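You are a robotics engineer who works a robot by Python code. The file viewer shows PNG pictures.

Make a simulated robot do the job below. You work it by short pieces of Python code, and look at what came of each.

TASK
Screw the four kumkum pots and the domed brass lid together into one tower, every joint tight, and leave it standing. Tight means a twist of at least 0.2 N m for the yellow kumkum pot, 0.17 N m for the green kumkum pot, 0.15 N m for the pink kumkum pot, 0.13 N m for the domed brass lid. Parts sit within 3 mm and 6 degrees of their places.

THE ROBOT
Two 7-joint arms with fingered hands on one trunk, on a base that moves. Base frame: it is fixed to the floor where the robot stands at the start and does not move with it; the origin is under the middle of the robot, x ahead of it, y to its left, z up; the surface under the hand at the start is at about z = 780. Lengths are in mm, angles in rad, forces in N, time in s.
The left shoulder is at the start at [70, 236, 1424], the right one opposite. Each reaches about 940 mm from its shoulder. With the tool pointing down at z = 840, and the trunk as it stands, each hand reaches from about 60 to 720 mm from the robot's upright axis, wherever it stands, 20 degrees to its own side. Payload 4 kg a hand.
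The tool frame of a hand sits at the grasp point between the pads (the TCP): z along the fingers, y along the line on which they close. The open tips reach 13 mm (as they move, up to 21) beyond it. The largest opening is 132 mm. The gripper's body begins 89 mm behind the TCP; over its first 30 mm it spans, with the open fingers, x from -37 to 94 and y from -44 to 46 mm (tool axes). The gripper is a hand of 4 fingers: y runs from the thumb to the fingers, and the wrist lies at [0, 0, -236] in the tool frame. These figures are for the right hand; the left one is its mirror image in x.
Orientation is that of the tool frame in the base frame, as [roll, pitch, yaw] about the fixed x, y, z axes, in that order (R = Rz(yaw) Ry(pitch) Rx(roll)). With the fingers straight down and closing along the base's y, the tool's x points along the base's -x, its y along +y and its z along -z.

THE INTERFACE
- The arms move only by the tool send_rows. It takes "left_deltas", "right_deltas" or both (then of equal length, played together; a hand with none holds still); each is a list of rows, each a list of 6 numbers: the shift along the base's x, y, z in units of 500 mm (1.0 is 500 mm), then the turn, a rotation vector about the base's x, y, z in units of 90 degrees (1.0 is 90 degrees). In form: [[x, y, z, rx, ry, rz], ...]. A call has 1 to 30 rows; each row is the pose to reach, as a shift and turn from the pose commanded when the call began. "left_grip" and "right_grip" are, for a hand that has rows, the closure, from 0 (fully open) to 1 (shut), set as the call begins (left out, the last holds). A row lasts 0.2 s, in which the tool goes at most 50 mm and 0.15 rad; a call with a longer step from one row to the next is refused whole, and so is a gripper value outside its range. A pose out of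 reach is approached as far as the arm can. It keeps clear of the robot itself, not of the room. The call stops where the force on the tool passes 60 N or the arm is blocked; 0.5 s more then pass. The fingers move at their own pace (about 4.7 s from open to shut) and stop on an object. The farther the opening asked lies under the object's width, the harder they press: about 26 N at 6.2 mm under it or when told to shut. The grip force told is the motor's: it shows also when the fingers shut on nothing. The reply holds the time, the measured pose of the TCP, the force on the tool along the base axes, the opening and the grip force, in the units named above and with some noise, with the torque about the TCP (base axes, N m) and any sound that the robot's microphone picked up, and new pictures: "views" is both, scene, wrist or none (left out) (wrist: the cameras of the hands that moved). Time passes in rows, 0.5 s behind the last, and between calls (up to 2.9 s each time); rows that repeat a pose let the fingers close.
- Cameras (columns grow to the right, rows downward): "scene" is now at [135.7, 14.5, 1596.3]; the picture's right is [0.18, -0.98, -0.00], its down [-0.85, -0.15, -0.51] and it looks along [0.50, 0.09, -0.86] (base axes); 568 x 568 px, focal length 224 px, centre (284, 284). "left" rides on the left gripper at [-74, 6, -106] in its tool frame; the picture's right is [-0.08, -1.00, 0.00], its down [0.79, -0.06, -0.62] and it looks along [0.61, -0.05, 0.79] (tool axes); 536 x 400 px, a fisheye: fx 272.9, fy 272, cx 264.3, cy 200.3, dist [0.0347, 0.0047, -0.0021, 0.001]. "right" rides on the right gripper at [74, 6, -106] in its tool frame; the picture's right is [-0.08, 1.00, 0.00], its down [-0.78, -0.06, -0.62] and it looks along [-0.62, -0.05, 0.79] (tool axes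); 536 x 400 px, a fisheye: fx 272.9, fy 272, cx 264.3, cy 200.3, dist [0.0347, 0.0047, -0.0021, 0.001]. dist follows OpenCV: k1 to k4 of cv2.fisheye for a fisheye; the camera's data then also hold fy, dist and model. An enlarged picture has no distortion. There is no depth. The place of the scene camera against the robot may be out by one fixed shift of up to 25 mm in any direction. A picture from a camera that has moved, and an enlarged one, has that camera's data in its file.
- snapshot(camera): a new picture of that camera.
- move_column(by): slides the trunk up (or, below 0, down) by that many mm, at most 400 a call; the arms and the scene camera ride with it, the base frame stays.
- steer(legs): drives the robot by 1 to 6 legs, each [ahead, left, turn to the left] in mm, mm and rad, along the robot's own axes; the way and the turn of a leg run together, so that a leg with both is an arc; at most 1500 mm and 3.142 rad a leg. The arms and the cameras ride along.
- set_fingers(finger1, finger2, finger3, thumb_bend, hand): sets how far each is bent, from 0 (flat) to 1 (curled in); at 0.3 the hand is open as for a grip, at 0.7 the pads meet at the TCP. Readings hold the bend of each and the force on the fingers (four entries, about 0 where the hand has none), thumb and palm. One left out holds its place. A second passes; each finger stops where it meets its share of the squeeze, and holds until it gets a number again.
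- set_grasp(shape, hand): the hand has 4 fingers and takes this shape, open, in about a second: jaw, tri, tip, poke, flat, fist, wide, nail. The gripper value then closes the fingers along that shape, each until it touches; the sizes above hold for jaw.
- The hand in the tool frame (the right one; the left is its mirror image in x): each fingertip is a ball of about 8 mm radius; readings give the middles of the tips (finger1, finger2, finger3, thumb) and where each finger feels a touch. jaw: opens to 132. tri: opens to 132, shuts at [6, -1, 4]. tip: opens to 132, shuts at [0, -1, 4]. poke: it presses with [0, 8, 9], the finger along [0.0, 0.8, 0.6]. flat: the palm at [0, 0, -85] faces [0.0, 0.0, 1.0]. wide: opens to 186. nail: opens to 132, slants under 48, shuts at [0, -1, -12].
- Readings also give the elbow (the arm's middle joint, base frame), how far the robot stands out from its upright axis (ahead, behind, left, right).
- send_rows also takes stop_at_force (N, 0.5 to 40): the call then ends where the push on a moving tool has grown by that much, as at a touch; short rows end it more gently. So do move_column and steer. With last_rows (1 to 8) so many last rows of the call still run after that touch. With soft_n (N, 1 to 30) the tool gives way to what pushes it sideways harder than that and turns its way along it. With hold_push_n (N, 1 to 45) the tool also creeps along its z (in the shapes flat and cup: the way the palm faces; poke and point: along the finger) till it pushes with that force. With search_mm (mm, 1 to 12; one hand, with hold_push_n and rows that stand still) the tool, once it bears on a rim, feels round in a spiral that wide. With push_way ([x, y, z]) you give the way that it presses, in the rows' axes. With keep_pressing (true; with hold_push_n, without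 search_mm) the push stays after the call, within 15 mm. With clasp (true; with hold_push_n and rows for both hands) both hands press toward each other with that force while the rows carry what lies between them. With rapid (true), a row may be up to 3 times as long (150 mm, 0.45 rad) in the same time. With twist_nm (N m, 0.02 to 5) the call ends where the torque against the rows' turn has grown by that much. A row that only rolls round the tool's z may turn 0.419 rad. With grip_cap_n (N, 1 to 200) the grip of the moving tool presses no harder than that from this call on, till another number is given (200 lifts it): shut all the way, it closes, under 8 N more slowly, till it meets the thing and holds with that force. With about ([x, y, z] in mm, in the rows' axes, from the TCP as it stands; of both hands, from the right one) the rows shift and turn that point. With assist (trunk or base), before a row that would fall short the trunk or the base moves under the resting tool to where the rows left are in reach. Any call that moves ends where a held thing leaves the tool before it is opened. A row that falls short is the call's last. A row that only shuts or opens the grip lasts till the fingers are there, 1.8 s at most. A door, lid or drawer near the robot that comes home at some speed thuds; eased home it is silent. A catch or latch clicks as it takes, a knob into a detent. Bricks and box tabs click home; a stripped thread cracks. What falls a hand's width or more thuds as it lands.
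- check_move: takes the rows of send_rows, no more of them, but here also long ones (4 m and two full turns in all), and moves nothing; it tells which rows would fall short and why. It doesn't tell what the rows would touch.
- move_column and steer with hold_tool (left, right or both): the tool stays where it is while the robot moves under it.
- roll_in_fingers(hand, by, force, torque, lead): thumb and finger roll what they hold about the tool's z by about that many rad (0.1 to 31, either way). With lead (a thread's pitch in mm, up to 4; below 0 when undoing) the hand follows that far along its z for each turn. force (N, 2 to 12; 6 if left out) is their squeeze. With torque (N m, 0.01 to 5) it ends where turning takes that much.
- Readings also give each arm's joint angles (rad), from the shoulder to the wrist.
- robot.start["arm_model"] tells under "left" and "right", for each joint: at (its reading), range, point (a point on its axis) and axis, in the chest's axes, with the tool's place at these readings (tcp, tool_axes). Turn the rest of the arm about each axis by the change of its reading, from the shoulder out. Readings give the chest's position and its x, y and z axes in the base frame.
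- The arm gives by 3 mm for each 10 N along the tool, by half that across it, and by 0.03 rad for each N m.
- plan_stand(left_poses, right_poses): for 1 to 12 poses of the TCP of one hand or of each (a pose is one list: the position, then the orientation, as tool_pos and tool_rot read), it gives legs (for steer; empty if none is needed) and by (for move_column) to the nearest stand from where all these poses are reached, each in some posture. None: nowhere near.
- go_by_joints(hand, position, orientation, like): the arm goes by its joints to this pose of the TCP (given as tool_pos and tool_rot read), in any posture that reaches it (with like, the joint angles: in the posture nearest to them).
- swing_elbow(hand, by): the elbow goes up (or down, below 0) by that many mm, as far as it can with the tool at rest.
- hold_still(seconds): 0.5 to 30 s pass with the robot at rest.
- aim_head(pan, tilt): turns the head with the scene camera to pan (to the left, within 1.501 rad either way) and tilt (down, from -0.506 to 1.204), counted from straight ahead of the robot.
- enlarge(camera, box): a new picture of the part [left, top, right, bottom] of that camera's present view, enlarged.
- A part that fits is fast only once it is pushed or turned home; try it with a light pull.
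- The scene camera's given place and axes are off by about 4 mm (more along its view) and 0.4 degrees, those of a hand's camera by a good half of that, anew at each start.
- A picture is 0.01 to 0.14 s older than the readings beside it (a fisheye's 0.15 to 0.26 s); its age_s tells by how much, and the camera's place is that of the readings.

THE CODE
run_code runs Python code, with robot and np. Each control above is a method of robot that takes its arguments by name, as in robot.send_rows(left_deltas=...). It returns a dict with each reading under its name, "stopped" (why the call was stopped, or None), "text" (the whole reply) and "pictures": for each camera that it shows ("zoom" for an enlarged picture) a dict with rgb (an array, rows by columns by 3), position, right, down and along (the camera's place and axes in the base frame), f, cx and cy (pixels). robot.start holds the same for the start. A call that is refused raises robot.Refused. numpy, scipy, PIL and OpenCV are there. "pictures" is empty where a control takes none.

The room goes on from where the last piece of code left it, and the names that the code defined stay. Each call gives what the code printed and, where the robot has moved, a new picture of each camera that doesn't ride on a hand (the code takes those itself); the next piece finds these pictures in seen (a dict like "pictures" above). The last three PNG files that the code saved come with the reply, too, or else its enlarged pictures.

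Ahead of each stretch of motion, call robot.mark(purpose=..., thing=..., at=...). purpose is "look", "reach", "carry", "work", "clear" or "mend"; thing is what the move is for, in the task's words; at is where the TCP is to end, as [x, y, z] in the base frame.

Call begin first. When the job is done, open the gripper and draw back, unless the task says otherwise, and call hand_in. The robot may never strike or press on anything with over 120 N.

Request:
begin()

```text
The code runs in /workdir/runs/start0.
t: 0.0
left_tool_pos: [459.0, 320.1, 1126.8]
left_tool_rot: [-3.141, -0.003, -3.141]
left_wrist_force: [-0.8, 0.3, 0.1]
left_moment: [0.0, 0.0, -0.01]
left_finger_gap: 131.8
left_gripper_force: 0.1
left_shape: jaw
left_bend: [0.3, 0.3, 0.3, 0.3]
left_finger forces: [0.0, 0.0, 0.0, 0.0, 0.0, 0.0]
left_fingertips: [[-22.7, 74.4, 5.5], [0.6, 73.6, 4.9], [22.5, 74.5, 4.6], [-0.4, -75.3, 3.5]]
left_joint angles: [2.316, -0.337, 2.512, 2.107, 0.705, 0.318, -1.571]
left_elbow: [335.4, 137.3, 1632.9]
right_tool_pos: [544.1, -87.0, 1096.2]
right_tool_rot: [-3.141, -0.001, -3.139]
right_wrist_force: [-0.5, -1.2, 0.1]
right_moment: [0.0, 0.0, 0.01]
right_finger_gap: 132.2
right_gripper_force: 0.1
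right_shape: jaw
right_bend: [0.3, 0.3, 0.3, 0.3]
right_finger forces: [0.0, 0.0, 0.1, 0.0, 0.0, 0.1]
right_fingertips: [[22.2, 73.4, 4.2], [-0.4, 74.0, 5.2], [-23.1, 74.4, 4.7], [0.5, -75.0, 4.1]]
right_joint angles: [1.925, 0.284, -2.138, 1.656, -1.082, 0.297, 1.349]
right_elbow: [396.2, -306.1, 1524.9]
trunk travel left (down, up): [-904.0, 36.0]
robot x, y, heading: [-2.3, -1.5, 0.0]
stands out: [591.0, 288.0, 403.0, 384.0]
chest position: [6.4, -0.0, 1424.3]
chest axes: [[1.0, 0.0, -0.0039], [0.0, 1.0, -0.0001], [0.0039, 0.0001, 1.0]]
head pan, tilt: [0.178, 1.037]
at 0 s; pictures: scene
```

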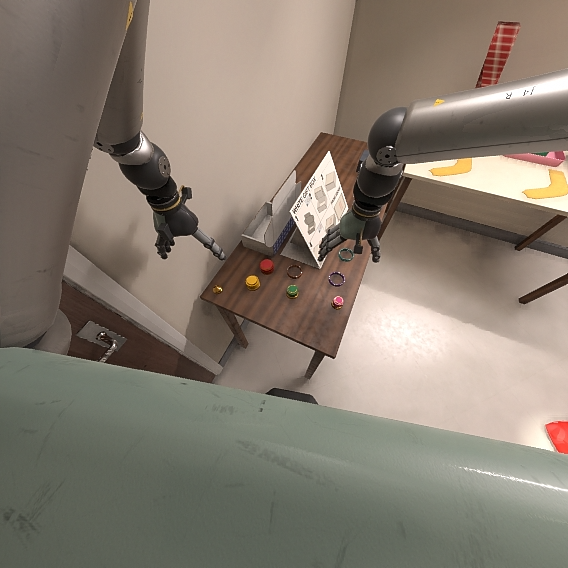

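```python
import json
from PIL import Image
print(robot.start.keys())
print({k:v for k,v in robot.start['pictures']['scene'].items() if k!='rgb'})
print(robot.start['arm_model'])
z=robot.enlarge(camera='scene', box=[195,200,375,380])
print(z['text'])
print({k:v for k,v in z['pictures']['zoom'].items() if k!='rgb'}, z['pictures']['zoom']['rgb'].shape)
Image.fromarray(z['pictures']['zoom']['rgb']).save('z0.png')
l=robot.snapshot(camera='left'); r=robot.snapshot(camera='right')
Image.fromarray(l['pictures']['left']['rgb']).save('l0.png')
Image.fromarray(r['pictures']['right']['rgb']).save('r0.png')
print({k:v for k,v in l['pictures']['left'].items() if k!='rgb'})
print({k:v for k,v in r['pictures']['right'].items() if k!='rgb'})
```

```text
dict_keys(['stopped', 'text', 't', 'left_tool_pos', 'left_tool_rot', 'left_wrist_force', 'left_moment', 'left_finger_gap', 'left_gripper_force', 'left_shape', 'left_bend', 'left_finger forces', 'left_fingertips', 'left_joint angles', 'left_elbow', 'right_tool_pos', 'right_tool_rot', 'right_wrist_force', 'right_moment', 'right_finger_gap', 'right_gripper_force', 'right_shape', 'right_bend', 'right_finger forces', 'right_fingertips', 'right_joint angles', 'right_elbow', 'trunk travel left (down, up)', 'robot x, y, heading', 'stands out', 'chest position', 'chest axes', 'head pan, tilt', 'pictures', 'arm_model'])
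{'position': array([ 135.7,   14.5, 1596.3]), 'right': array([ 1.769e-01, -9.842e-01, -6.000e-04]), 'down': array([-0.8487, -0.1523, -0.5064]), 'along': array([ 0.4983,  0.0901, -0.8623]), 'f': 224.4, 'cx': 284.0, 'cy': 284.0, 'age_s': 0.021}
{'left': {'at': [2.31553, -0.33772, 2.51153, 2.10626, 0.70441, 0.31695, -1.5701], 'range': [[-1.15192, 2.96706], [-0.40143, 2.56563], [-2.56563, 2.56563], [0.03491, 2.51327], [-1.46608, 1.46608], [-2.00713, 2.00713], [-3.00197, 3.00197]], 'point': [[64.5, 162.1, 0.6], [64.5, 235.3, 0.6], [136.5, 200.8, 67.5], [326.3, 137.7, 209.2], [424.2, 319.0, 16.8], [449.2, 319.0, -57.6], [449.6, 319.0, -112.6]], 'axis': [[0.0, -1.0, -0.0001], [-0.6807, -0.0001, 0.7326], [-0.6912, 0.3314, -0.6422], [-0.205, 0.7623, 0.614], [-0.948, 0.0013, -0.3181], [0.0014, 1.0, 0.0], [-0.0068, 0.0, 1.0]], 'slides': [False, False, False, False, False, False, False], 'tcp': [450.8, 319.0, -293.9], 'tool_axes': [[-1.0, 0.0006, -0.0068], [0.0006, 1.0, 0.0], [0.0068, 0.0, -1.0]]}, 'right': {'at': [1.9251, 0.28501, -2.13855, 1.65702, -1.08123, 0.29723, 1.34896], 'range': [[-1.15192, 2.96706], [-0.40143, 2.56563], [-2.56563, 2.56563], [0.03491, 2.51327], [-1.46608, 1.46608], [-2.00713, 2.00713], [-3.00197, 3.00197]], 'point': [[64.5, -162.4, 0.5], [64.5, -235.7, 0.5], [158.1, -265.0, 35.6], [389.5, -308.0, 104.2], [511.6, -81.9, -11.9], [534.5, -87.0, -86.8], [534.9, -87.0, -141.8]], 'axis': [[0.0, -1.0, -0.0001], [0.3507, 0.0001, -0.9365], [0.8987, -0.2812, 0.3365], [-0.154, 0.516, 0.8427], [0.9308, -0.2105, 0.299], [0.2202, 0.9754, 0.001], [0.0065, -0.0004, -1.0]], 'slides': [False, False, False, False, False, False, False], 'tcp': [536.1, -87.1, -323.1], 'tool_axes': [[-1.0, 0.0003, -0.0065], [0.0003, 1.0, -0.0004], [0.0065, -0.0004, -1.0]]}}
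3.16 times; it has an f, cx and cy of its own
{'position': array([ 135.7,   14.5, 1596.3]), 'right': array([ 1.769e-01, -9.842e-01, -6.000e-04]), 'down': array([-0.8487, -0.1523, -0.5064]), 'along': array([ 0.4983,  0.0901, -0.8623]), 'f': 708.0, 'cx': 280.8, 'cy': 265.1, 'age_s': 0.021} (568, 568, 3)
{'position': array([ 534.2,  324.8, 1231.8]), 'right': array([ 0.0771, -0.997 , -0.0012]), 'down': array([-0.7842, -0.0613,  0.6175]), 'along': array([-0.6158, -0.0468, -0.7865]), 'f': 272.9, 'cx': 264.3, 'cy': 200.3, 'fy': 272.0, 'dist': array([ 0.0347,  0.0047, -0.0021,  0.001 ]), 'model': 'fisheye', 'age_s': 0.178}
{'position': array([ 471.9,  -81.9, 1203.1]), 'right': array([ 7.81e-02,  9.97e-01, -5.00e-04]), 'down': array([ 0.7859, -0.0613,  0.6154]), 'along': array([ 0.6134, -0.0485, -0.7882]), 'f': 272.9, 'cx': 264.3, 'cy': 200.3, 'fy': 272.0, 'dist': array([ 0.0347,  0.0047, -0.0021,  0.001 ]), 'model': 'fisheye', 'age_s': 0.251}
at 0 s; pictures: z0.png, l0.png, r0.png
```

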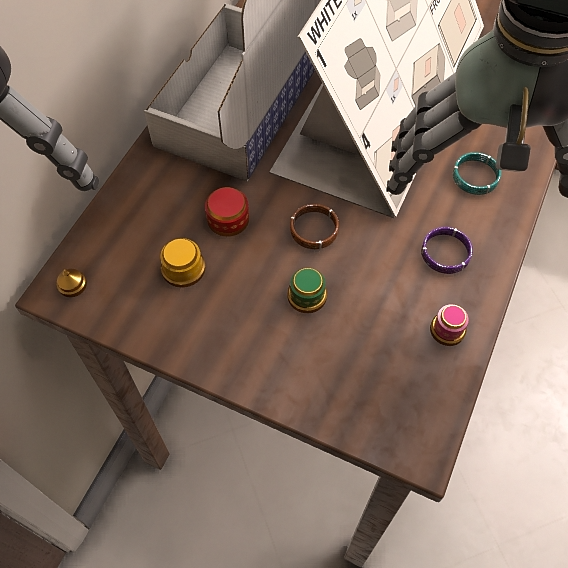

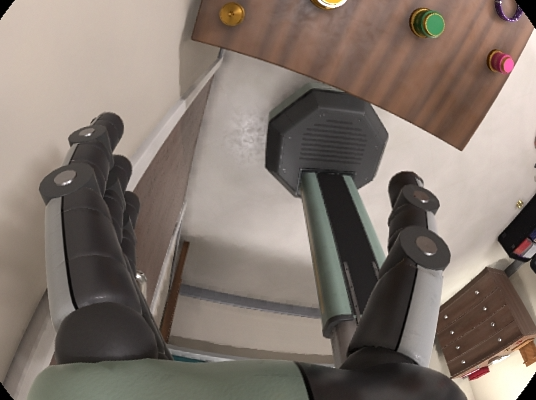

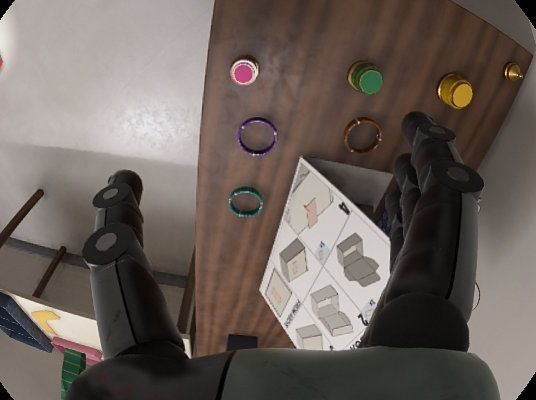

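```python
def cam(p): return {k:v for k,v in p.items() if k!='rgb'}
def zoom(c, box, name=None):
    z=robot.enlarge(camera=c, box=[int(b) for b in box])
    p=z['pictures']['zoom']
    if name: Image.fromarray(p['rgb']).save(name)
    return p
Z1=zoom('scene',[232,250,282,300],'z1.png')
Z2=zoom('scene',[280,270,350,340],'z2.png')
Z3=zoom('scene',[200,270,240,310],'z3.png')
for p in (Z1,Z2,Z3): print(cam(p),p['rgb'].shape)
```

```text
{'position': array([ 135.7,   14.5, 1596.3]), 'right': array([ 1.769e-01, -9.842e-01, -6.000e-04]), 'down': array([-0.8487, -0.1523, -0.5064]), 'along': array([ 0.4983,  0.0901, -0.8623]), 'f': 2548.8, 'cx': 590.7, 'cy': 386.2, 'age_s': 0.021} (568, 568, 3)
{'position': array([ 135.7,   14.5, 1596.3]), 'right': array([ 1.769e-01, -9.842e-01, -6.000e-04]), 'down': array([-0.8487, -0.1523, -0.5064]), 'along': array([ 0.4983,  0.0901, -0.8623]), 'f': 1820.6, 'cx': 32.5, 'cy': 113.6, 'age_s': 0.021} (568, 568, 3)
{'position': array([ 135.7,   14.5, 1596.3]), 'right': array([ 1.769e-01, -9.842e-01, -6.000e-04]), 'down': array([-0.8487, -0.1523, -0.5064]), 'along': array([ 0.4983,  0.0901, -0.8623]), 'f': 3186.0, 'cx': 1192.8, 'cy': 198.8, 'age_s': 0.021} (568, 568, 3)
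at 0 s; pictures: z1.png, z2.png, z3.png
```

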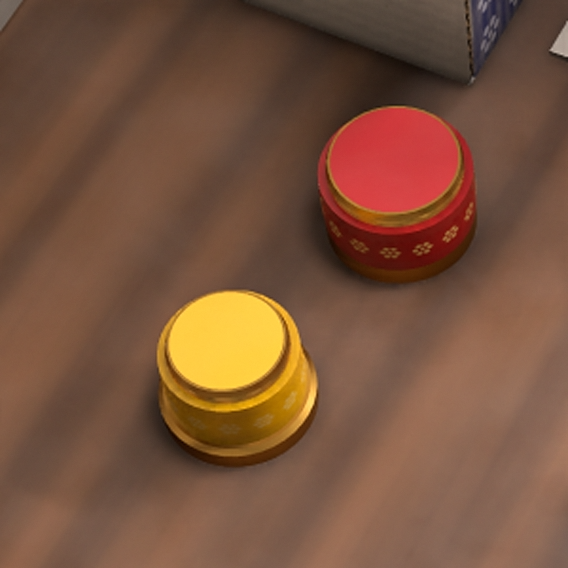

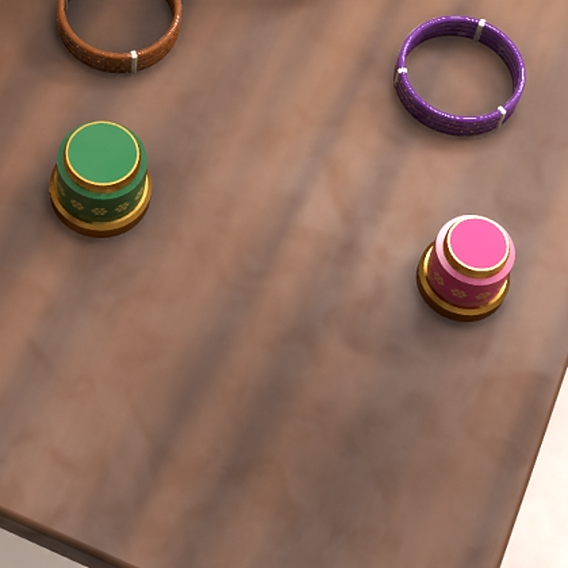

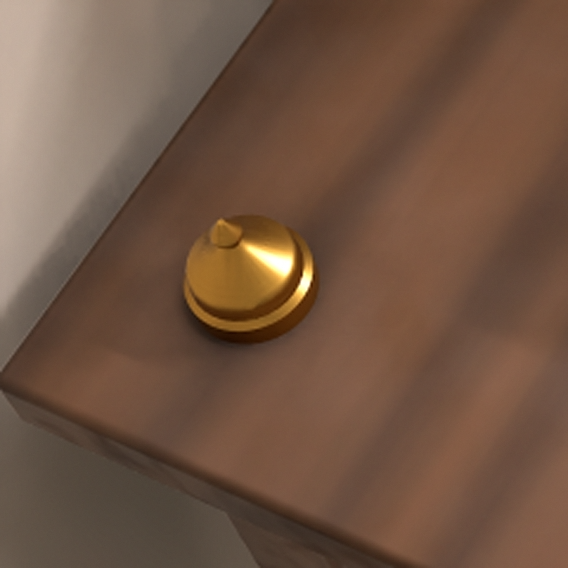

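```python
Z4=zoom('right',[330,30,536,130],'z4.png')
Z5=zoom('right',[210,40,280,110],'z5.png')
Z6=zoom('left',[200,0,270,50],'z6.png')
for p in (Z4,Z5,Z6): print(cam(p),p['rgb'].shape)
```

```text
{'position': array([ 471.9,  -81.9, 1203.1]), 'right': array([ 7.81e-02,  9.97e-01, -5.00e-04]), 'down': array([ 0.7859, -0.0613,  0.6154]), 'along': array([ 0.6134, -0.0485, -0.7882]), 'f': 282.9, 'cx': -71.0, 'cy': 606.5, 'age_s': 0.251} (536, 536, 3)
{'position': array([ 471.9,  -81.9, 1203.1]), 'right': array([ 7.81e-02,  9.97e-01, -5.00e-04]), 'down': array([ 0.7859, -0.0613,  0.6154]), 'along': array([ 0.6134, -0.0485, -0.7882]), 'f': 1656.7, 'cx': 401.4, 'cy': 1105.5, 'age_s': 0.251} (536, 536, 3)
{'position': array([ 534.2,  324.8, 1231.8]), 'right': array([ 0.0771, -0.997 , -0.0012]), 'down': array([-0.7842, -0.0613,  0.6175]), 'along': array([-0.6158, -0.0468, -0.7865]), 'f': 1713.1, 'cx': 493.0, 'cy': 1560.3, 'age_s': 0.178} (536, 536, 3)
at 0 s; pictures: z4.png, z5.png, z6.png
```

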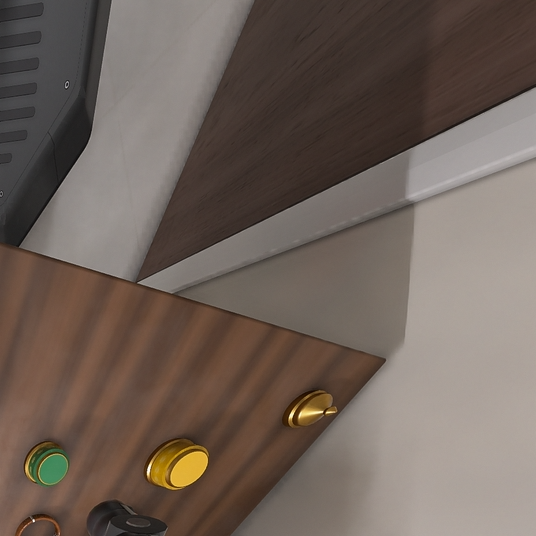

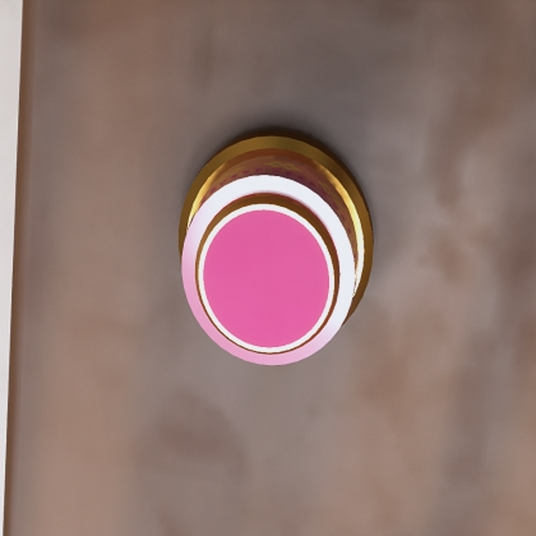

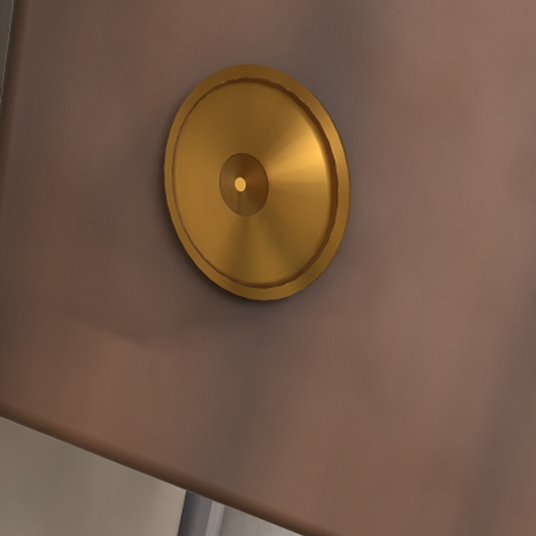

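```python
import cv2
def ray(p,u,v):
    if p.get('model')=='fisheye':
        K=np.array([[p['f'],0,p['cx']],[0,p['fy'],p['cy']],[0,0,1.]])
        xy=cv2.fisheye.undistortPoints(np.array([[[u,v]]],float),K,np.array(p['dist'],float)).ravel()
    else: xy=[(u-p['cx'])/p['f'],(v-p['cy'])/p['f']]
    d=xy[0]*np.array(p['right'])+xy[1]*np.array(p['down'])+np.array(p['along'])
    return np.array(p['position'],float), d/np.linalg.norm(d)
def onz(p,u,v,z):
    o,d=ray(p,u,v); return o+d*(z-o[2])/d[2]
def proj(p,X):
    X=np.atleast_2d(X)-np.array(p['position'])
    c=np.stack([X@np.array(p['right']),X@np.array(p['down']),X@np.array(p['along'])],1)
    if p.get('model')=='fisheye':
        r=np.hypot(c[:,0],c[:,1]); th=np.arctan2(r,c[:,2]); k=p['dist']
        td=th*(1+k[0]*th**2+k[1]*th**4+k[2]*th**6+k[3]*th**8)
        return np.stack([p['cx']+p['f']*td*c[:,0]/r,p['cy']+p['fy']*td*c[:,1]/r],1)
    return np.stack([p['cx']+p['f']*c[:,0]/c[:,2],p['cy']+p['f']*c[:,1]/c[:,2]],1)
def tri(rs):
    A=np.zeros((3,3));b=np.zeros(3)
    for o,d in rs:
        M=np.eye(3)-np.outer(d,d);A+=M;b+=M@o
    X=np.linalg.solve(A,b)
    return X,[float(np.linalg.norm(np.cross(X-o,d))) for o,d in rs]
S0=robot.start['pictures']['scene'];L0=l['pictures']['left'];R0=r['pictures']['right']
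print('red top',onz(Z1,394,160,820),'yellow',onz(Z1,226,341,825),'green',onz(Z2,102,153,825),'pink',onz(Z2,478,243,825),'lid',onz(Z3,221,220,815))
print(tri([ray(Z2,478,243),ray(Z5,266,278)]))
print(tri([ray(Z3,221,220),ray(Z6,240,184)]))
print(tri([ray(Z4,337,410),ray(Z6,240,184)]))
Lg=zoom('left',[400,0,456,50],'a.png')
Lp=zoom('left',[478,38,526,86],'b.png')
Rg=zoom('right',[340,52,392,104],'c.png')
for p in (Lg,Lp,Rg): print(cam(p))
```

```text
red top [667.56948546 185.05982916 820.        ] yellow [576.87359343 225.69245871 825.        ] green [565.55083519  57.98353319 825.        ] pink [ 548.86102254 -124.19577645  825.        ] lid [531.72209974 365.92270709 815.        ]
(array([ 542.4008723 , -118.35176796,  838.58046228]), [3.49476160872527, 3.4947616087252893])
(array([536.35033221, 372.92131306, 803.7048731 ]), [2.1950409305179166, 2.195040930517861])
(array([532.20079355, 373.78280807, 815.63967692]), [2.947927802239154, 2.9479278022392843])
{'position': array([ 534.2,  324.8, 1231.8]), 'right': array([ 0.0771, -0.997 , -0.0012]), 'down': array([-0.7842, -0.0613,  0.6175]), 'along': array([-0.6158, -0.0468, -0.7865]), 'f': 1231.1, 'cx': -735.9, 'cy': 1343.2, 'age_s': 0.178}
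{'position': array([ 534.2,  324.8, 1231.8]), 'right': array([ 0.0771, -0.997 , -0.0012]), 'down': array([-0.7842, -0.0613,  0.6175]), 'along': array([-0.6158, -0.0468, -0.7865]), 'f': 961.6, 'cx': -993.5, 'cy': 1010.0, 'age_s': 0.178}
{'position': array([ 471.9,  -81.9, 1203.1]), 'right': array([ 7.81e-02,  9.97e-01, -5.00e-04]), 'down': array([ 0.7859, -0.0613,  0.6154]), 'along': array([ 0.6134, -0.0485, -0.7882]), 'f': 1989.3, 'cx': -578.0, 'cy': 1286.0, 'age_s': 0.251}
at 0 s; pictures: a.png, b.png, c.png
```

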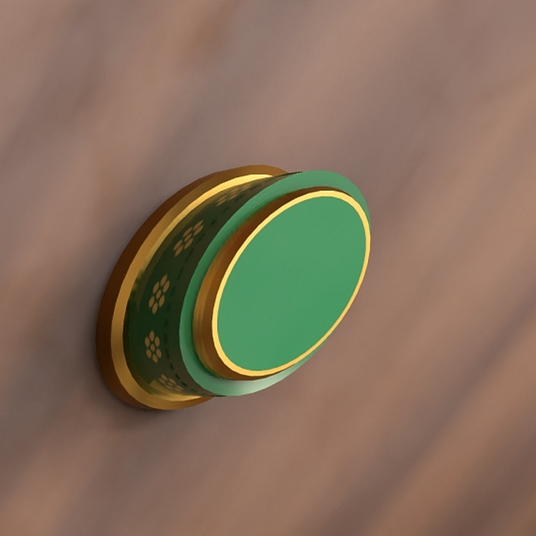

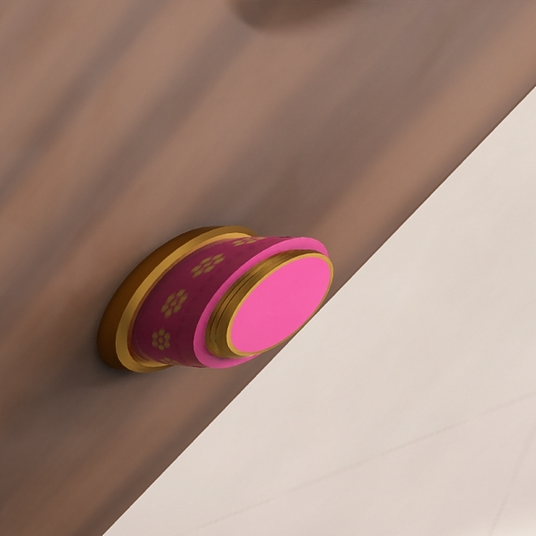

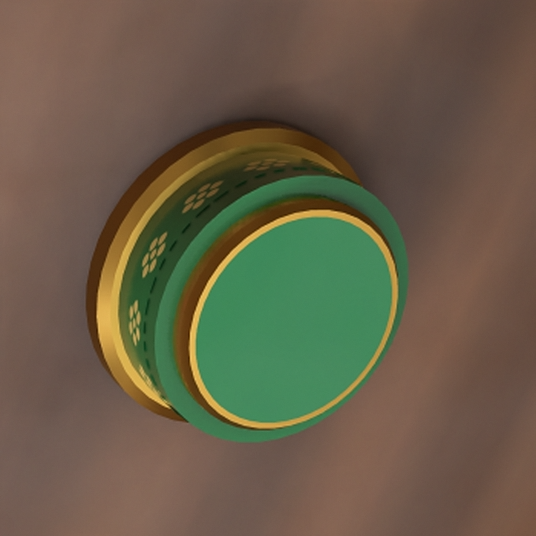

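```python
from scipy.optimize import least_squares
from scipy import ndimage as ndi
def disc(p,seed,tol=28):
    im=cv2.GaussianBlur(p['rgb'],(0,0),0.8).astype(float)
    u,v=seed; c=np.median(im[v-4:v+5,u-4:u+5].reshape(-1,3),0)
    m=np.linalg.norm(im-c,axis=2)<tol
    m=ndi.binary_opening(m,iterations=3)
    lab,_=ndi.label(m); m=ndi.binary_fill_holes(lab==lab[v,u])
    cs,_=cv2.findContours(m.astype(np.uint8),cv2.RETR_EXTERNAL,cv2.CHAIN_APPROX_NONE)
    return max(cs,key=len)[:,0,:].astype(float)
def circ_on(p,pts,z):
    P=np.array([onz(p,u,v,z) for u,v in pts])[:,:2]
    c0=P.mean(0)
    s=least_squares(lambda q:np.linalg.norm(P-q[:2],axis=1)-q[2],[*c0,15],loss='soft_l1',f_scale=0.2)
    return s.x,float(np.std(s.fun))
Sg=zoom('scene',[278,276,308,306]);Sp=zoom('scene',[322,288,352,318]);Sy=zoom('scene',[238,268,268,298]);Sr=zoom('scene',[252,252,282,282]);Sl=zoom('scene',[203,274,233,304])
Ry=zoom('right',[430,66,482,118],'a.png');Rl=zoom('right',[494,54,532,92],'b.png');Rp=Z5;Ll=Z6
Image.fromarray(np.vstack([np.hstack([Sg['rgb'],Sp['rgb']]),np.hstack([Sy['rgb'],Sr['rgb']])])).save('c.png')
```

```text
at 0 s; pictures: a.png, b.png, c.png
```

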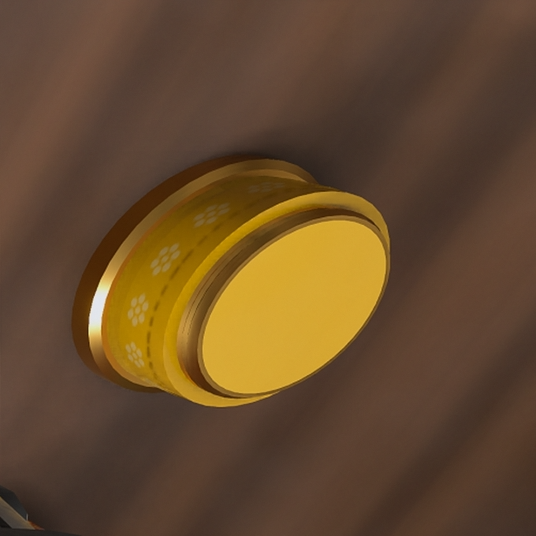

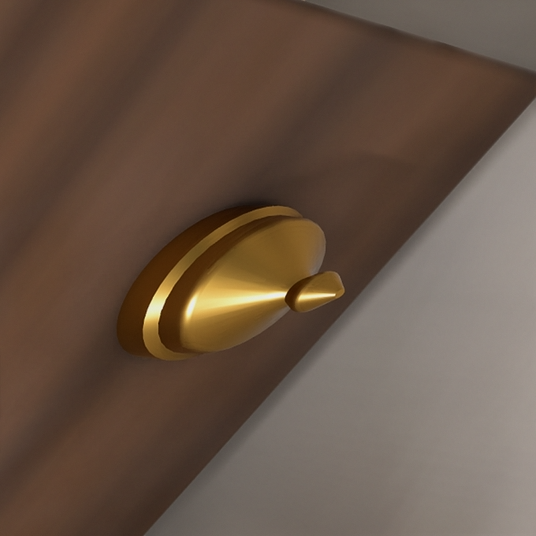

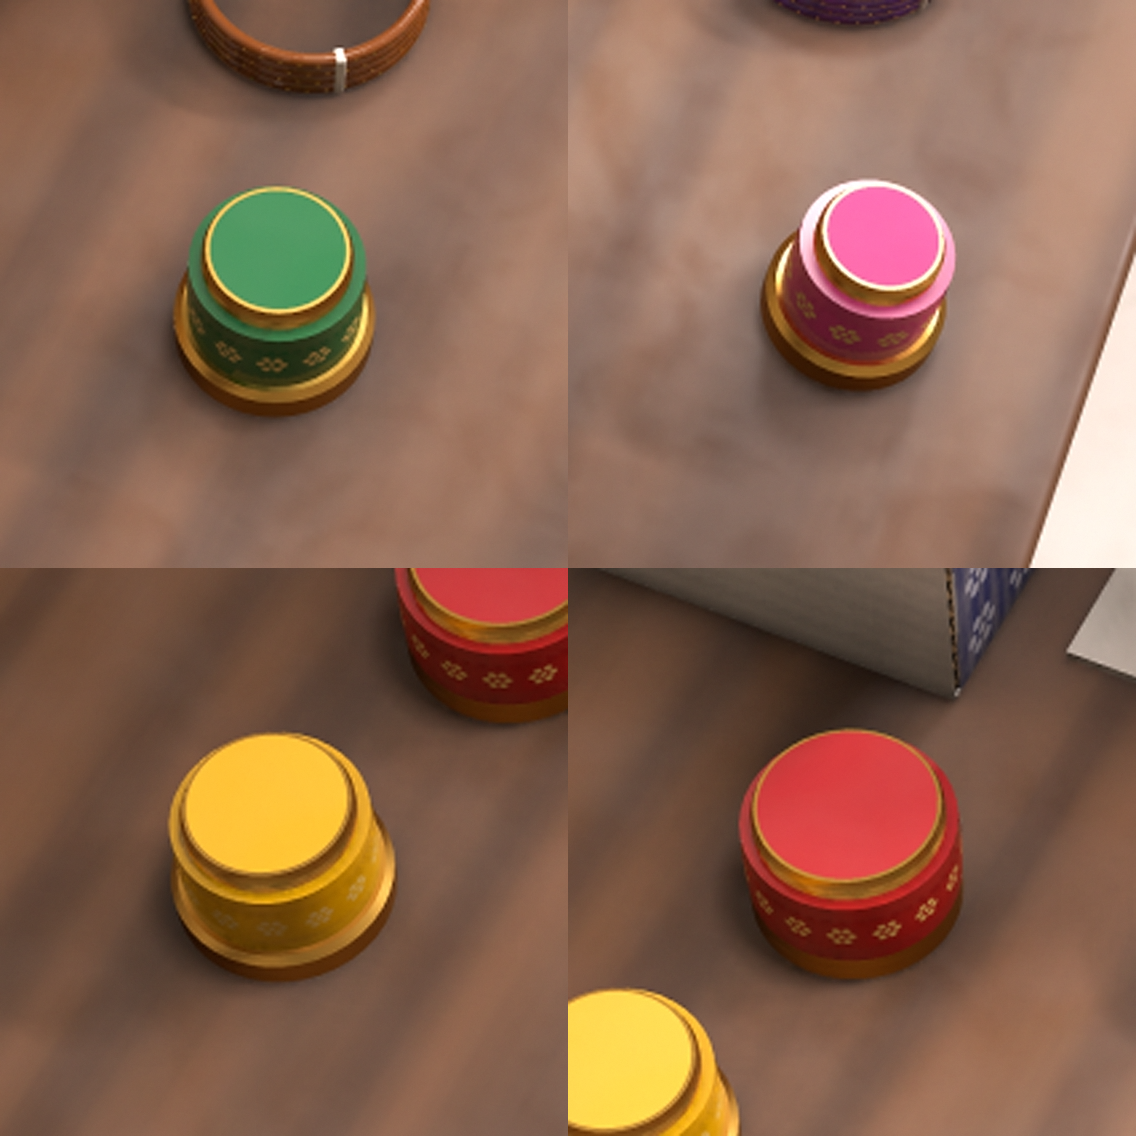

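```python
D={}
D['g']=[(Sg,disc(Sg,(277,248))),(Lg,disc(Lg,(290,282))),(Rg,disc(Rg,(293,318)))]
D['p']=[(Sp,disc(Sp,(314,236))),(Lp,disc(Lp,(280,303))),(Rp,disc(Rp,(266,278)))]
D['y']=[(Sy,disc(Sy,(266,236),20)),None,(Ry,disc(Ry,(294,305)))]
D['r']=[(Sr,disc(Sr,(280,237))),None,None]
for k,v in D.items():
    for z in (820,825,830):
        print(k,z,[ (np.round(circ_on(*a,z)[0],1),round(circ_on(*a,z)[1],2)) if a else None for a in v])
print(tri([ray(Rl,340,294),ray(Ll,240,184)]))
```

```text
g 820 [(array([568.5,  58.2,  16.3]), 0.11), (array([572.3,  67. ,  16.4]), 0.1), (array([566. ,  65.3,  16.5]), 0.05)]
g 825 [(array([565.7,  57.9,  16.2]), 0.11), (array([571.8,  70.1,  16.2]), 0.1), (array([564.7,  63.4,  16.3]), 0.05)]
g 830 [(array([563. ,  57.6,  16.1]), 0.11), (array([571.4,  73.3,  16. ]), 0.1), (array([563.5,  61.5,  16.1]), 0.05)]
p 820 [(array([ 551.5, -125.2,   12.9]), 0.09), (array([ 554.5, -113.9,   12.7]), 0.15), (array([ 547.2, -116.7,   13. ]), 0.06)]
p 825 [(array([ 548.8, -124.3,   12.8]), 0.09), (array([ 554.2, -108.5,   12.6]), 0.15), (array([ 546.2, -116.3,   12.8]), 0.06)]
p 830 [(array([ 546.1, -123.4,   12.7]), 0.09), (array([ 554. , -103.2,   12.4]), 0.15), (array([ 545.2, -115.8,   12.6]), 0.05)]
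y 820 [(array([580.2, 227.2,  19.9]), 0.12), None, (array([579.3, 233.9,  20.1]), 0.09)]
y 825 [(array([577.3, 225.8,  19.8]), 0.12), None, (array([577.9, 229.8,  19.8]), 0.09)]
y 830 [(array([574.5, 224.5,  19.7]), 0.12), None, (array([576.5, 225.6,  19.6]), 0.09)]
r 820 [(array([668. , 185.2,  23.5]), 0.17), None, None]
r 825 [(array([664.6, 184.1,  23.3]), 0.17), None, None]
r 830 [(array([661.2, 183. ,  23.2]), 0.17), None, None]
(array([532.91281102, 373.67592604, 815.7736097 ]), [2.229905372783243, 2.2299053727832296])
at 0 s; pictures: none, as the robot has not moved
```

```python
HL=zoom('scene',[130,160,240,270],'a.png')
HR=zoom('scene',[305,165,415,275],'b.png')
BX=zoom('scene',[225,140,365,280],'c.png')
Z0=z['pictures']['zoom'] if isinstance(z,dict) else None
for n,(u,v) in dict(nl=(201,297),nr=(335,357),fl=(321,133),wallbase1=(218,375),wallbase2=(232,348)).items():
    print(n,onz(S0,u,v,780 if 'wall' not in n else 0))
```

```text
nl [487.06936217 422.28427727 780.        ]
nr [ 344.240219   -131.03170223  780.        ]
fl [1854.81212672   61.92278342  780.        ]
wallbase1 [288.38036202 489.74791608   0.        ]
wallbase2 [477.0602639  450.18250904   0.        ]
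at 0 s; pictures: a.png, b.png, c.png
```

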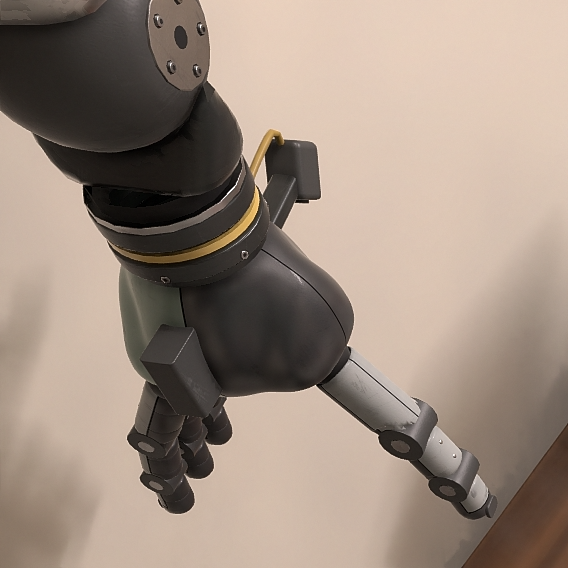

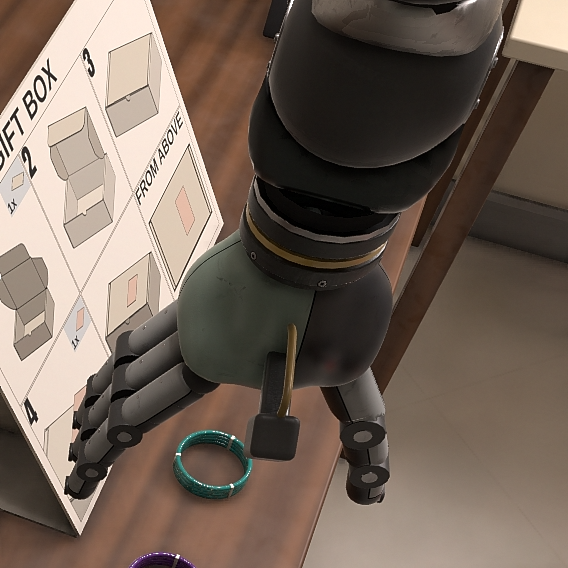

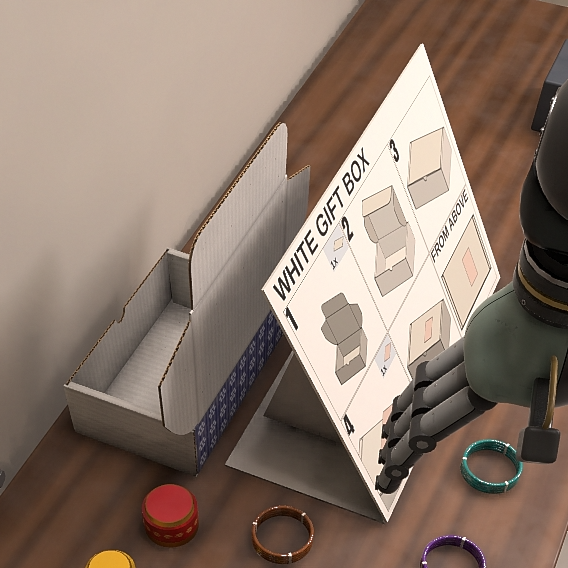

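```python
np.set_printoptions(precision=1,suppress=True,linewidth=160)
b1=onz(BX,197,474,780);b2=onz(BX,73,432,780);s1=onz(BX,225,465,780);s2=onz(BX,388,523,780)
print('box',b1,b2,'sign',s1,s2, 'box far',onz(BX,283,335,780))
def onplane(p,u,v,a,b):
    n=np.cross(b-a,[0,0,1.]);o,d=ray(p,u,v);return o+d*((a-o)@n)/(d@n)
for n,uv in dict(boxtopleft=(66,385),lidtop=(191,310),flap=(190,252),sideflap=(160,385),sideflap2=(165,425)).items(): print(n,onplane(BX,*uv,b1,b2))
print('sign top',onplane(BX,262,290,s1,s2))
for n,uv in dict(brown=(294.7,271.7),purple=(336.7,279),teal=(346,254.7)).items(): print(n,onz(S0,*uv,787))
# model overlay
def ring(c,r,z,n=120):
    t=np.linspace(0,2*np.pi,n);return np.stack([c[0]+r*np.cos(t),c[1]+r*np.sin(t),np.full(n,z)],1)
def overlay(p,c,rings,s=1):
    im=cv2.resize(p['rgb'],None,fx=s,fy=s,interpolation=cv2.INTER_CUBIC).copy()
    for r_,z_ in rings:
        q=(proj(p,ring(c,r_,z_,90))+0.5)*s-0.5
        for a in q: cv2.circle(im,(int(round(a[0])),int(round(a[1]))),1,(0,255,255),-1)
    return im
def rect(p,c,z,half=45,res=0.15):
    g=np.arange(-half,half,res);X,Y=np.meshgrid(g,g,indexing='ij')
    P=np.stack([c[0]-X.ravel(),c[1]-Y.ravel(),np.full(X.size,z)],1)
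    q=proj(p,P).reshape(*X.shape,2).astype(np.float32)
    return cv2.remap(p['rgb'],q[...,0],q[...,1],cv2.INTER_LINEAR)
def rz_from(p,c,pts):
    # ring about known axis through picked pixels
    def f(q): return [np.linalg.norm(onz(p,u,v,q[1])[:2]-c)-q[0] for u,v in pts]
    s=least_squares(f,[20,800]);return s.x,np.abs(s.fun).max()
c=circ_on(*D['g'][1],820)[0][:2]
print('g neck top',rz_from(Lg,c,[(330,190),(212,325),(260,376),(370,240)]))
print('g neck bottom',rz_from(Lg,c,[(316,186),(192,330),(245,380)]))
print('g body top',rz_from(Lg,c,[(312,171),(178,335),(232,396)]))
print('g skirt top',rz_from(Lg,c,[(262,168),(110,345),(168,409)]))
print('g skirt bot',rz_from(Lg,c,[(250,164),(96,342),(130,245)]))
c=circ_on(*D['g'][2],820)[0][:2]
print('R g neck top',rz_from(Rg,c,[(322,209),(189,345),(265,428),(398,290)]))
print('R g body top',rz_from(Rg,c,[(315,175),(154,345),(250,442),(409,272)]))
print('R g skirt top',rz_from(Rg,c,[(272,128),(97,315),(150,190)]))
print('R g skirt bot',rz_from(Rg,c,[(262,119),(86,305),(141,180)]))
c=circ_on(*D['y'][2],820)[0][:2]
print('R y neck top',rz_from(Ry,c,[(343,215),(197,355),(243,398),(390,258)]))
print('R y body top',rz_from(Ry,c,[(333,191),(163,358),(220,407)]))
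print('R y skirt top',rz_from(Ry,c,[(268,159),(88,335),(155,215)]))
print('R y skirt bot',rz_from(Ry,c,[(250,154),(71,325),(140,205)]))
c=circ_on(*D['p'][1],819)[0][:2]
print('L p neck top',rz_from(Lp,c,[(314,253),(226,337),(246,357),(334,272)]))
print('L p body top',rz_from(Lp,c,[(302,237),(194,343),(220,368)]))
print('L p skirt top',rz_from(Lp,c,[(240,230),(116,345),(145,373)]))
print('L p skirt bot',rz_from(Lp,c,[(218,226),(97,338),(140,262)]))
```

```text
box [739.9 171.8 780. ] [773.9 324.7 780. ] sign [757.8 143.3 780. ] [711.4 -44.9 780. ] box far [969.4 110.  780. ]
boxtopleft [772.6 319.  860.4]
lidtop [ 738.8  167.  1021.4]
flap [ 738.3  164.8 1085. ]
sideflap [747.5 206.  908.7]
sideflap2 [747.3 205.2 847.9]
sign top [ 748.4  105.1 1045.4]
brown [672.2  64.5 787. ]
purple [ 667.  -116.4  787. ]
teal [ 804.4 -150.1  787. ]
g neck top (array([ 17.9, 819.9]), np.float64(0.14729509365749038))
g neck bottom (array([ 19. , 813.5]), np.float64(0.13451458884783563))
g body top (array([ 22.1, 812.9]), np.float64(0.13840937547408316))
g skirt top (array([ 25.3, 786.1]), np.float64(0.17454467668127904))
g skirt bot (array([ 26.3, 781.6]), np.float64(0.3701002272980105))
R g neck top (array([ 17.9, 819.9]), np.float64(0.04789705368629171))
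R g body top (array([ 22.1, 813.5]), np.float64(0.09369461291232639))
R g skirt top (array([ 26.1, 790.6]), np.float64(0.17107315826623548))
R g skirt bot (array([ 26.8, 785.1]), np.float64(0.15021514907140698))
R y neck top (array([ 21.5, 820. ]), np.float64(0.14602628680050245))
R y body top (array([ 25.6, 813.5]), np.float64(0.05058212517230132))
R y skirt top (array([ 29.7, 789.9]), np.float64(0.8545812533893091))
R y skirt bot (array([ 29.7, 781.7]), np.float64(0.7130998909305752))
L p neck top (array([ 14.5, 818.9]), np.float64(0.3931146922913822))
L p body top (array([ 18.6, 812.6]), np.float64(0.08707335581503273))
L p skirt top (array([ 21.6, 785.8]), np.float64(0.6881238673784296))
L p skirt bot (array([ 22.1, 778.2]), np.float64(0.11135598399389934))
at 0 s; pictures: none, as the robot has not moved
```

```python
from scipy.spatial.transform import Rotation as Rot, Slerp
np.set_printoptions(precision=2,suppress=True,linewidth=170)
ST=dict(robot.start)
def Rof(s,h): return Rot.from_euler('xyz',s[h+'_tool_rot'])
def Pof(s,h): return np.array(s[h+'_tool_pos'],float)
AM=robot.start['arm_model']
def fk(h,q,dz=0):
    m=AM[h];R=np.eye(3);t=np.zeros(3);pts=[]
    for i in range(7):
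        a=np.array(m['axis'][i]);p=np.array(m['point'][i])
        pts.append(R@p+t)
        Ri=Rot.from_rotvec(a/np.linalg.norm(a)*(q[i]-m['at'][i])).as_matrix()
        t=R@(p-Ri@p)+t;R=R@Ri
    C=np.array(robot.start['chest axes']).T;c=np.array(robot.start['chest position'])+[0,0,dz]
    return C@(R@np.array(m['tcp'])+t)+c, C@R@np.array(m['tool_axes']).T, [C@p+c for p in pts]
def ik(h,P,Rm,q0,dz=0):
    lo,hi=np.array(AM[h]['range']).T
    def f(q):
        p,R,_=fk(h,q,dz);return np.r_[p-P,300*Rot.from_matrix(R@Rm.T).as_rotvec(),0.3*(q-q0)]
    s=least_squares(f,np.clip(q0,lo+.02,hi-.02),bounds=(lo+.01,hi-.01));return s.x,np.abs(s.fun[:6]).max()
def down(cam_az):   # left hand, fingers down, its camera toward azimuth cam_az (deg)
    return Rot.from_euler('z',cam_az,degrees=True)*Rot.from_matrix(np.diag([-1.,1,-1]))
def holdR(head,e):  # right hand, camera underneath
    return Rot.from_euler('z',head,degrees=True)*Rot.from_euler('y',-(90-e),degrees=True)*Rot.from_matrix(np.diag([-1.,1,-1]))
def pose(P,R): return [*map(float,P),*map(float,R.as_euler('xyz'))]
# near edge from hand cameras
print('L edge',onz(L0,192,39,780),onz(L0,461,149,780),'R edge',onz(Z4,385,359,780),onz(Z4,3,245,780))
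E1=zoom('scene',[190,285,220,315]);E2=zoom('scene',[320,340,350,370])
Image.fromarray(np.hstack([E1['rgb'],E2['rgb']])).save('a.png')
T=np.array([468,120.])
print(holdR(20,22).as_matrix())
LP=[pose([666,191,812],down(180)),pose([578,232,815],down(250)),pose([567,65,815],down(250)),pose([548,-116,815],down(230)),pose([533,373,800],down(250)),pose([*T,812],down(180)),pose([*T,850],down(0)),pose([*T,1000],down(250)),pose([*T,940],down(90))]
RP=[pose([*T,806],holdR(20,22))]
print(robot.plan_stand(left_poses=LP,right_poses=RP)['text'])
for dz in (0,-100,-200):
    print('dz',dz)
    for p in LP:
        q0=np.array(AM['left']['at']);q0[6]=1.5
        q,e=ik('left',np.array(p[:3]),down(180).as_matrix(),q0,dz);print(p[:3],q,round(e,1),fk('left',q,dz)[2][3])
    q,e=ik('right',np.array(RP[0][:3]),holdR(20,22).as_matrix(),np.array(AM['right']['at']),dz);print('R',q,e,fk('right',q,dz)[2][3:6])
# block on left hand
RL=Rof(ST,'left');PL=Pof(ST,'left')
for uv in [(160,326),(193,331),(140,360),(172,365),(178,412),(208,417),(221,392)]:
    o,d=ray(HL,*uv);ot=RL.inv().apply(o+[0,6,0]-PL);dt=RL.inv().apply(d)
    print(uv,[ot+dt*(x-ot[0])/dt[0] for x in (40,55)])
```

```text
L edge [494.43 436.32 780.  ] [ 353.48 -112.22  780.  ] R edge [488.39 431.97 780.  ] [372.37  -3.81 780.  ]
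[[-0.35 -0.34  0.87]
 [-0.13  0.94  0.32]
 [-0.93 -0.   -0.37]]
legs: [[0.0, 0.0, -0.262]]
by: -200.0
dz 0
[666.0, 191.0, 812.0] [ 1.14 -0.07  2.56  0.24  0.66  0.7   2.37] 6.7 [ 376.14  226.84 1256.3 ]
[578.0, 232.0, 815.0] [ 1.42 -0.26  2.56  1.07  0.56  0.28  2.1 ] 0.0 [ 402.54  161.3  1346.42]
[567.0, 65.0, 815.0] [ 1.27 -0.39  2.56  0.68  0.6   0.55  2.43] 19.5 [ 376.07  118.89 1302.57]
[548.0, -116.0, 815.0] [ 0.99 -0.39  2.5   0.04  0.69  0.81  2.79] 35.7 [ 331.7   120.3  1223.79]
[533.0, 373.0, 800.0] [ 1.39 -0.02  2.56  1.14  0.58  0.19  1.83] 0.0 [ 408.34  246.05 1337.48]
[468.0, 120.0, 812.0] [ 1.38 -0.39  2.56  1.19  0.67  0.18  2.18] 35.5 [ 387.53  118.89 1336.46]
[468.0, 120.0, 850.0] [ 1.48 -0.39  2.56  1.3   0.74  0.17  2.14] 44.3 [ 394.62  118.89 1367.78]
[468.0, 120.0, 1000.0] [ 1.87 -0.39  2.56  1.67  0.95  0.23  1.97] 68.4 [ 391.42  118.89 1497.41]
[468.0, 120.0, 940.0] [ 1.71 -0.39  2.56  1.53  0.88  0.19  2.03] 61.1 [ 398.94  118.89 1445.15]
R [ 0.72 -0.13 -2.56  0.97  0.91 -1.04 -0.04] 0.002143754774162148 [array([ 275.61, -172.95, 1149.31]), array([250.02, -31.46, 906.75]), array([262.08,  45.12, 894.48])]
dz -100
[666.0, 191.0, 812.0] [ 1.52 -0.24  2.56  0.82  0.69  0.56  2.26] 0.0 [ 410.45  169.76 1280.05]
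[578.0, 232.0, 815.0] [ 1.68 -0.35  2.56  1.37  0.65  0.26  2.05] 0.0 [ 403.74  131.88 1334.84]
[567.0, 65.0, 815.0] [ 1.48 -0.39  2.56  0.78  0.83  0.62  2.51] 41.7 [ 394.59  118.89 1267.57]
[548.0, -116.0, 815.0] [ 1.16 -0.39  2.56  0.04  0.98  0.92  2.99] 34.6 [ 360.64  118.89 1169.46]
[533.0, 373.0, 800.0] [ 1.67 -0.07  2.56  1.45  0.6   0.2   1.71] 0.0 [ 419.41  228.41 1333.06]
[468.0, 120.0, 812.0] [ 1.64 -0.39  2.56  1.46  0.85  0.18  2.06] 56.6 [ 399.55  118.89 1320.76]
[468.0, 120.0, 850.0] [ 1.74 -0.39  2.56  1.56  0.9   0.19  2.02] 62.5 [ 398.27  118.89 1353.89]
[468.0, 120.0, 1000.0] [ 2.14 -0.39  2.56  1.81  1.03  0.38  1.94] 73.6 [ 361.04  118.89 1479.06]
[468.0, 120.0, 940.0] [ 1.98 -0.39  2.56  1.74  0.99  0.28  1.95] 71.5 [ 381.75  118.89 1431.39]
R [ 1.23 -0.34 -2.56  1.52 -0.67 -1.46  1.54] 6.050931534329766 [array([ 365.02, -103.45, 1191.85]), array([280.02,  57.05, 976.15]), array([258.9 ,  51.58, 900.76])]
dz -200
[666.0, 191.0, 812.0] [ 1.77 -0.31  2.56  1.07  0.78  0.57  2.24] 0.0 [ 405.38  145.42 1264.91]
[578.0, 232.0, 815.0] [ 1.92 -0.39  2.56  1.54  0.74  0.34  2.01] 1.8 [ 387.92  118.89 1311.39]
[567.0, 65.0, 815.0] [ 1.67 -0.39  2.56  0.84  1.06  0.71  2.63] 55.9 [ 399.5   118.89 1231.5 ]
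[548.0, -116.0, 815.0] [ 1.29 -0.39  2.56  0.04  1.12  0.92  2.99] 60.7 [ 378.23  118.89 1108.1 ]
[533.0, 373.0, 800.0] [ 1.93 -0.09  2.56  1.65  0.61  0.29  1.62] 0.0 [ 405.15  219.88 1322.69]
[468.0, 120.0, 812.0] [ 1.91 -0.39  2.56  1.69  0.96  0.24  1.96] 69.4 [ 388.9   118.89 1307.72]
[468.0, 120.0, 850.0] [ 2.01 -0.39  2.56  1.75  0.99  0.29  1.94] 72.0 [ 378.79  118.89 1339.67]
[468.0, 120.0, 1000.0] [ 2.38 -0.39  2.56  1.82  1.13  0.6   2.04] 69.7 [ 316.86  118.89 1442.65]
[468.0, 120.0, 940.0] [ 2.24 -0.39  2.56  1.83  1.06  0.46  1.96] 73.2 [ 344.11  118.89 1407.34]
R [ 1.33 -0.15 -2.26  1.8  -0.88 -1.56  1.47] 0.0007124368917542121 [array([ 396.71, -161.21, 1125.02]), array([291.43,  47.42, 967.23]), array([262.09,  45.06, 894.47])]
(160, 326) [array([  40.  ,    1.81, -143.86]), array([  55.  ,  -14.06, -160.94])]
(193, 331) [array([  40.  ,  -11.7 , -143.56]), array([  55.  ,  -26.86, -160.66])]
(140, 360) [array([  40.  ,   21.59, -121.9 ]), array([  55.  ,    4.67, -140.15])]
(172, 365) [array([  40.  ,    7.89, -121.56]), array([  55.  ,   -8.31, -139.82])]
(178, 412) [array([ 40.  ,  20.24, -91.09]), array([  55.  ,    3.39, -110.95])]
(208, 417) [array([ 40.  ,   6.78, -90.59]), array([  55.  ,   -9.36, -110.48])]
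(221, 392) [array([  40.  ,   -7.38, -108.7 ]), array([  55.  ,  -22.77, -127.64])]
at 0 s; pictures: scene, a.png
```

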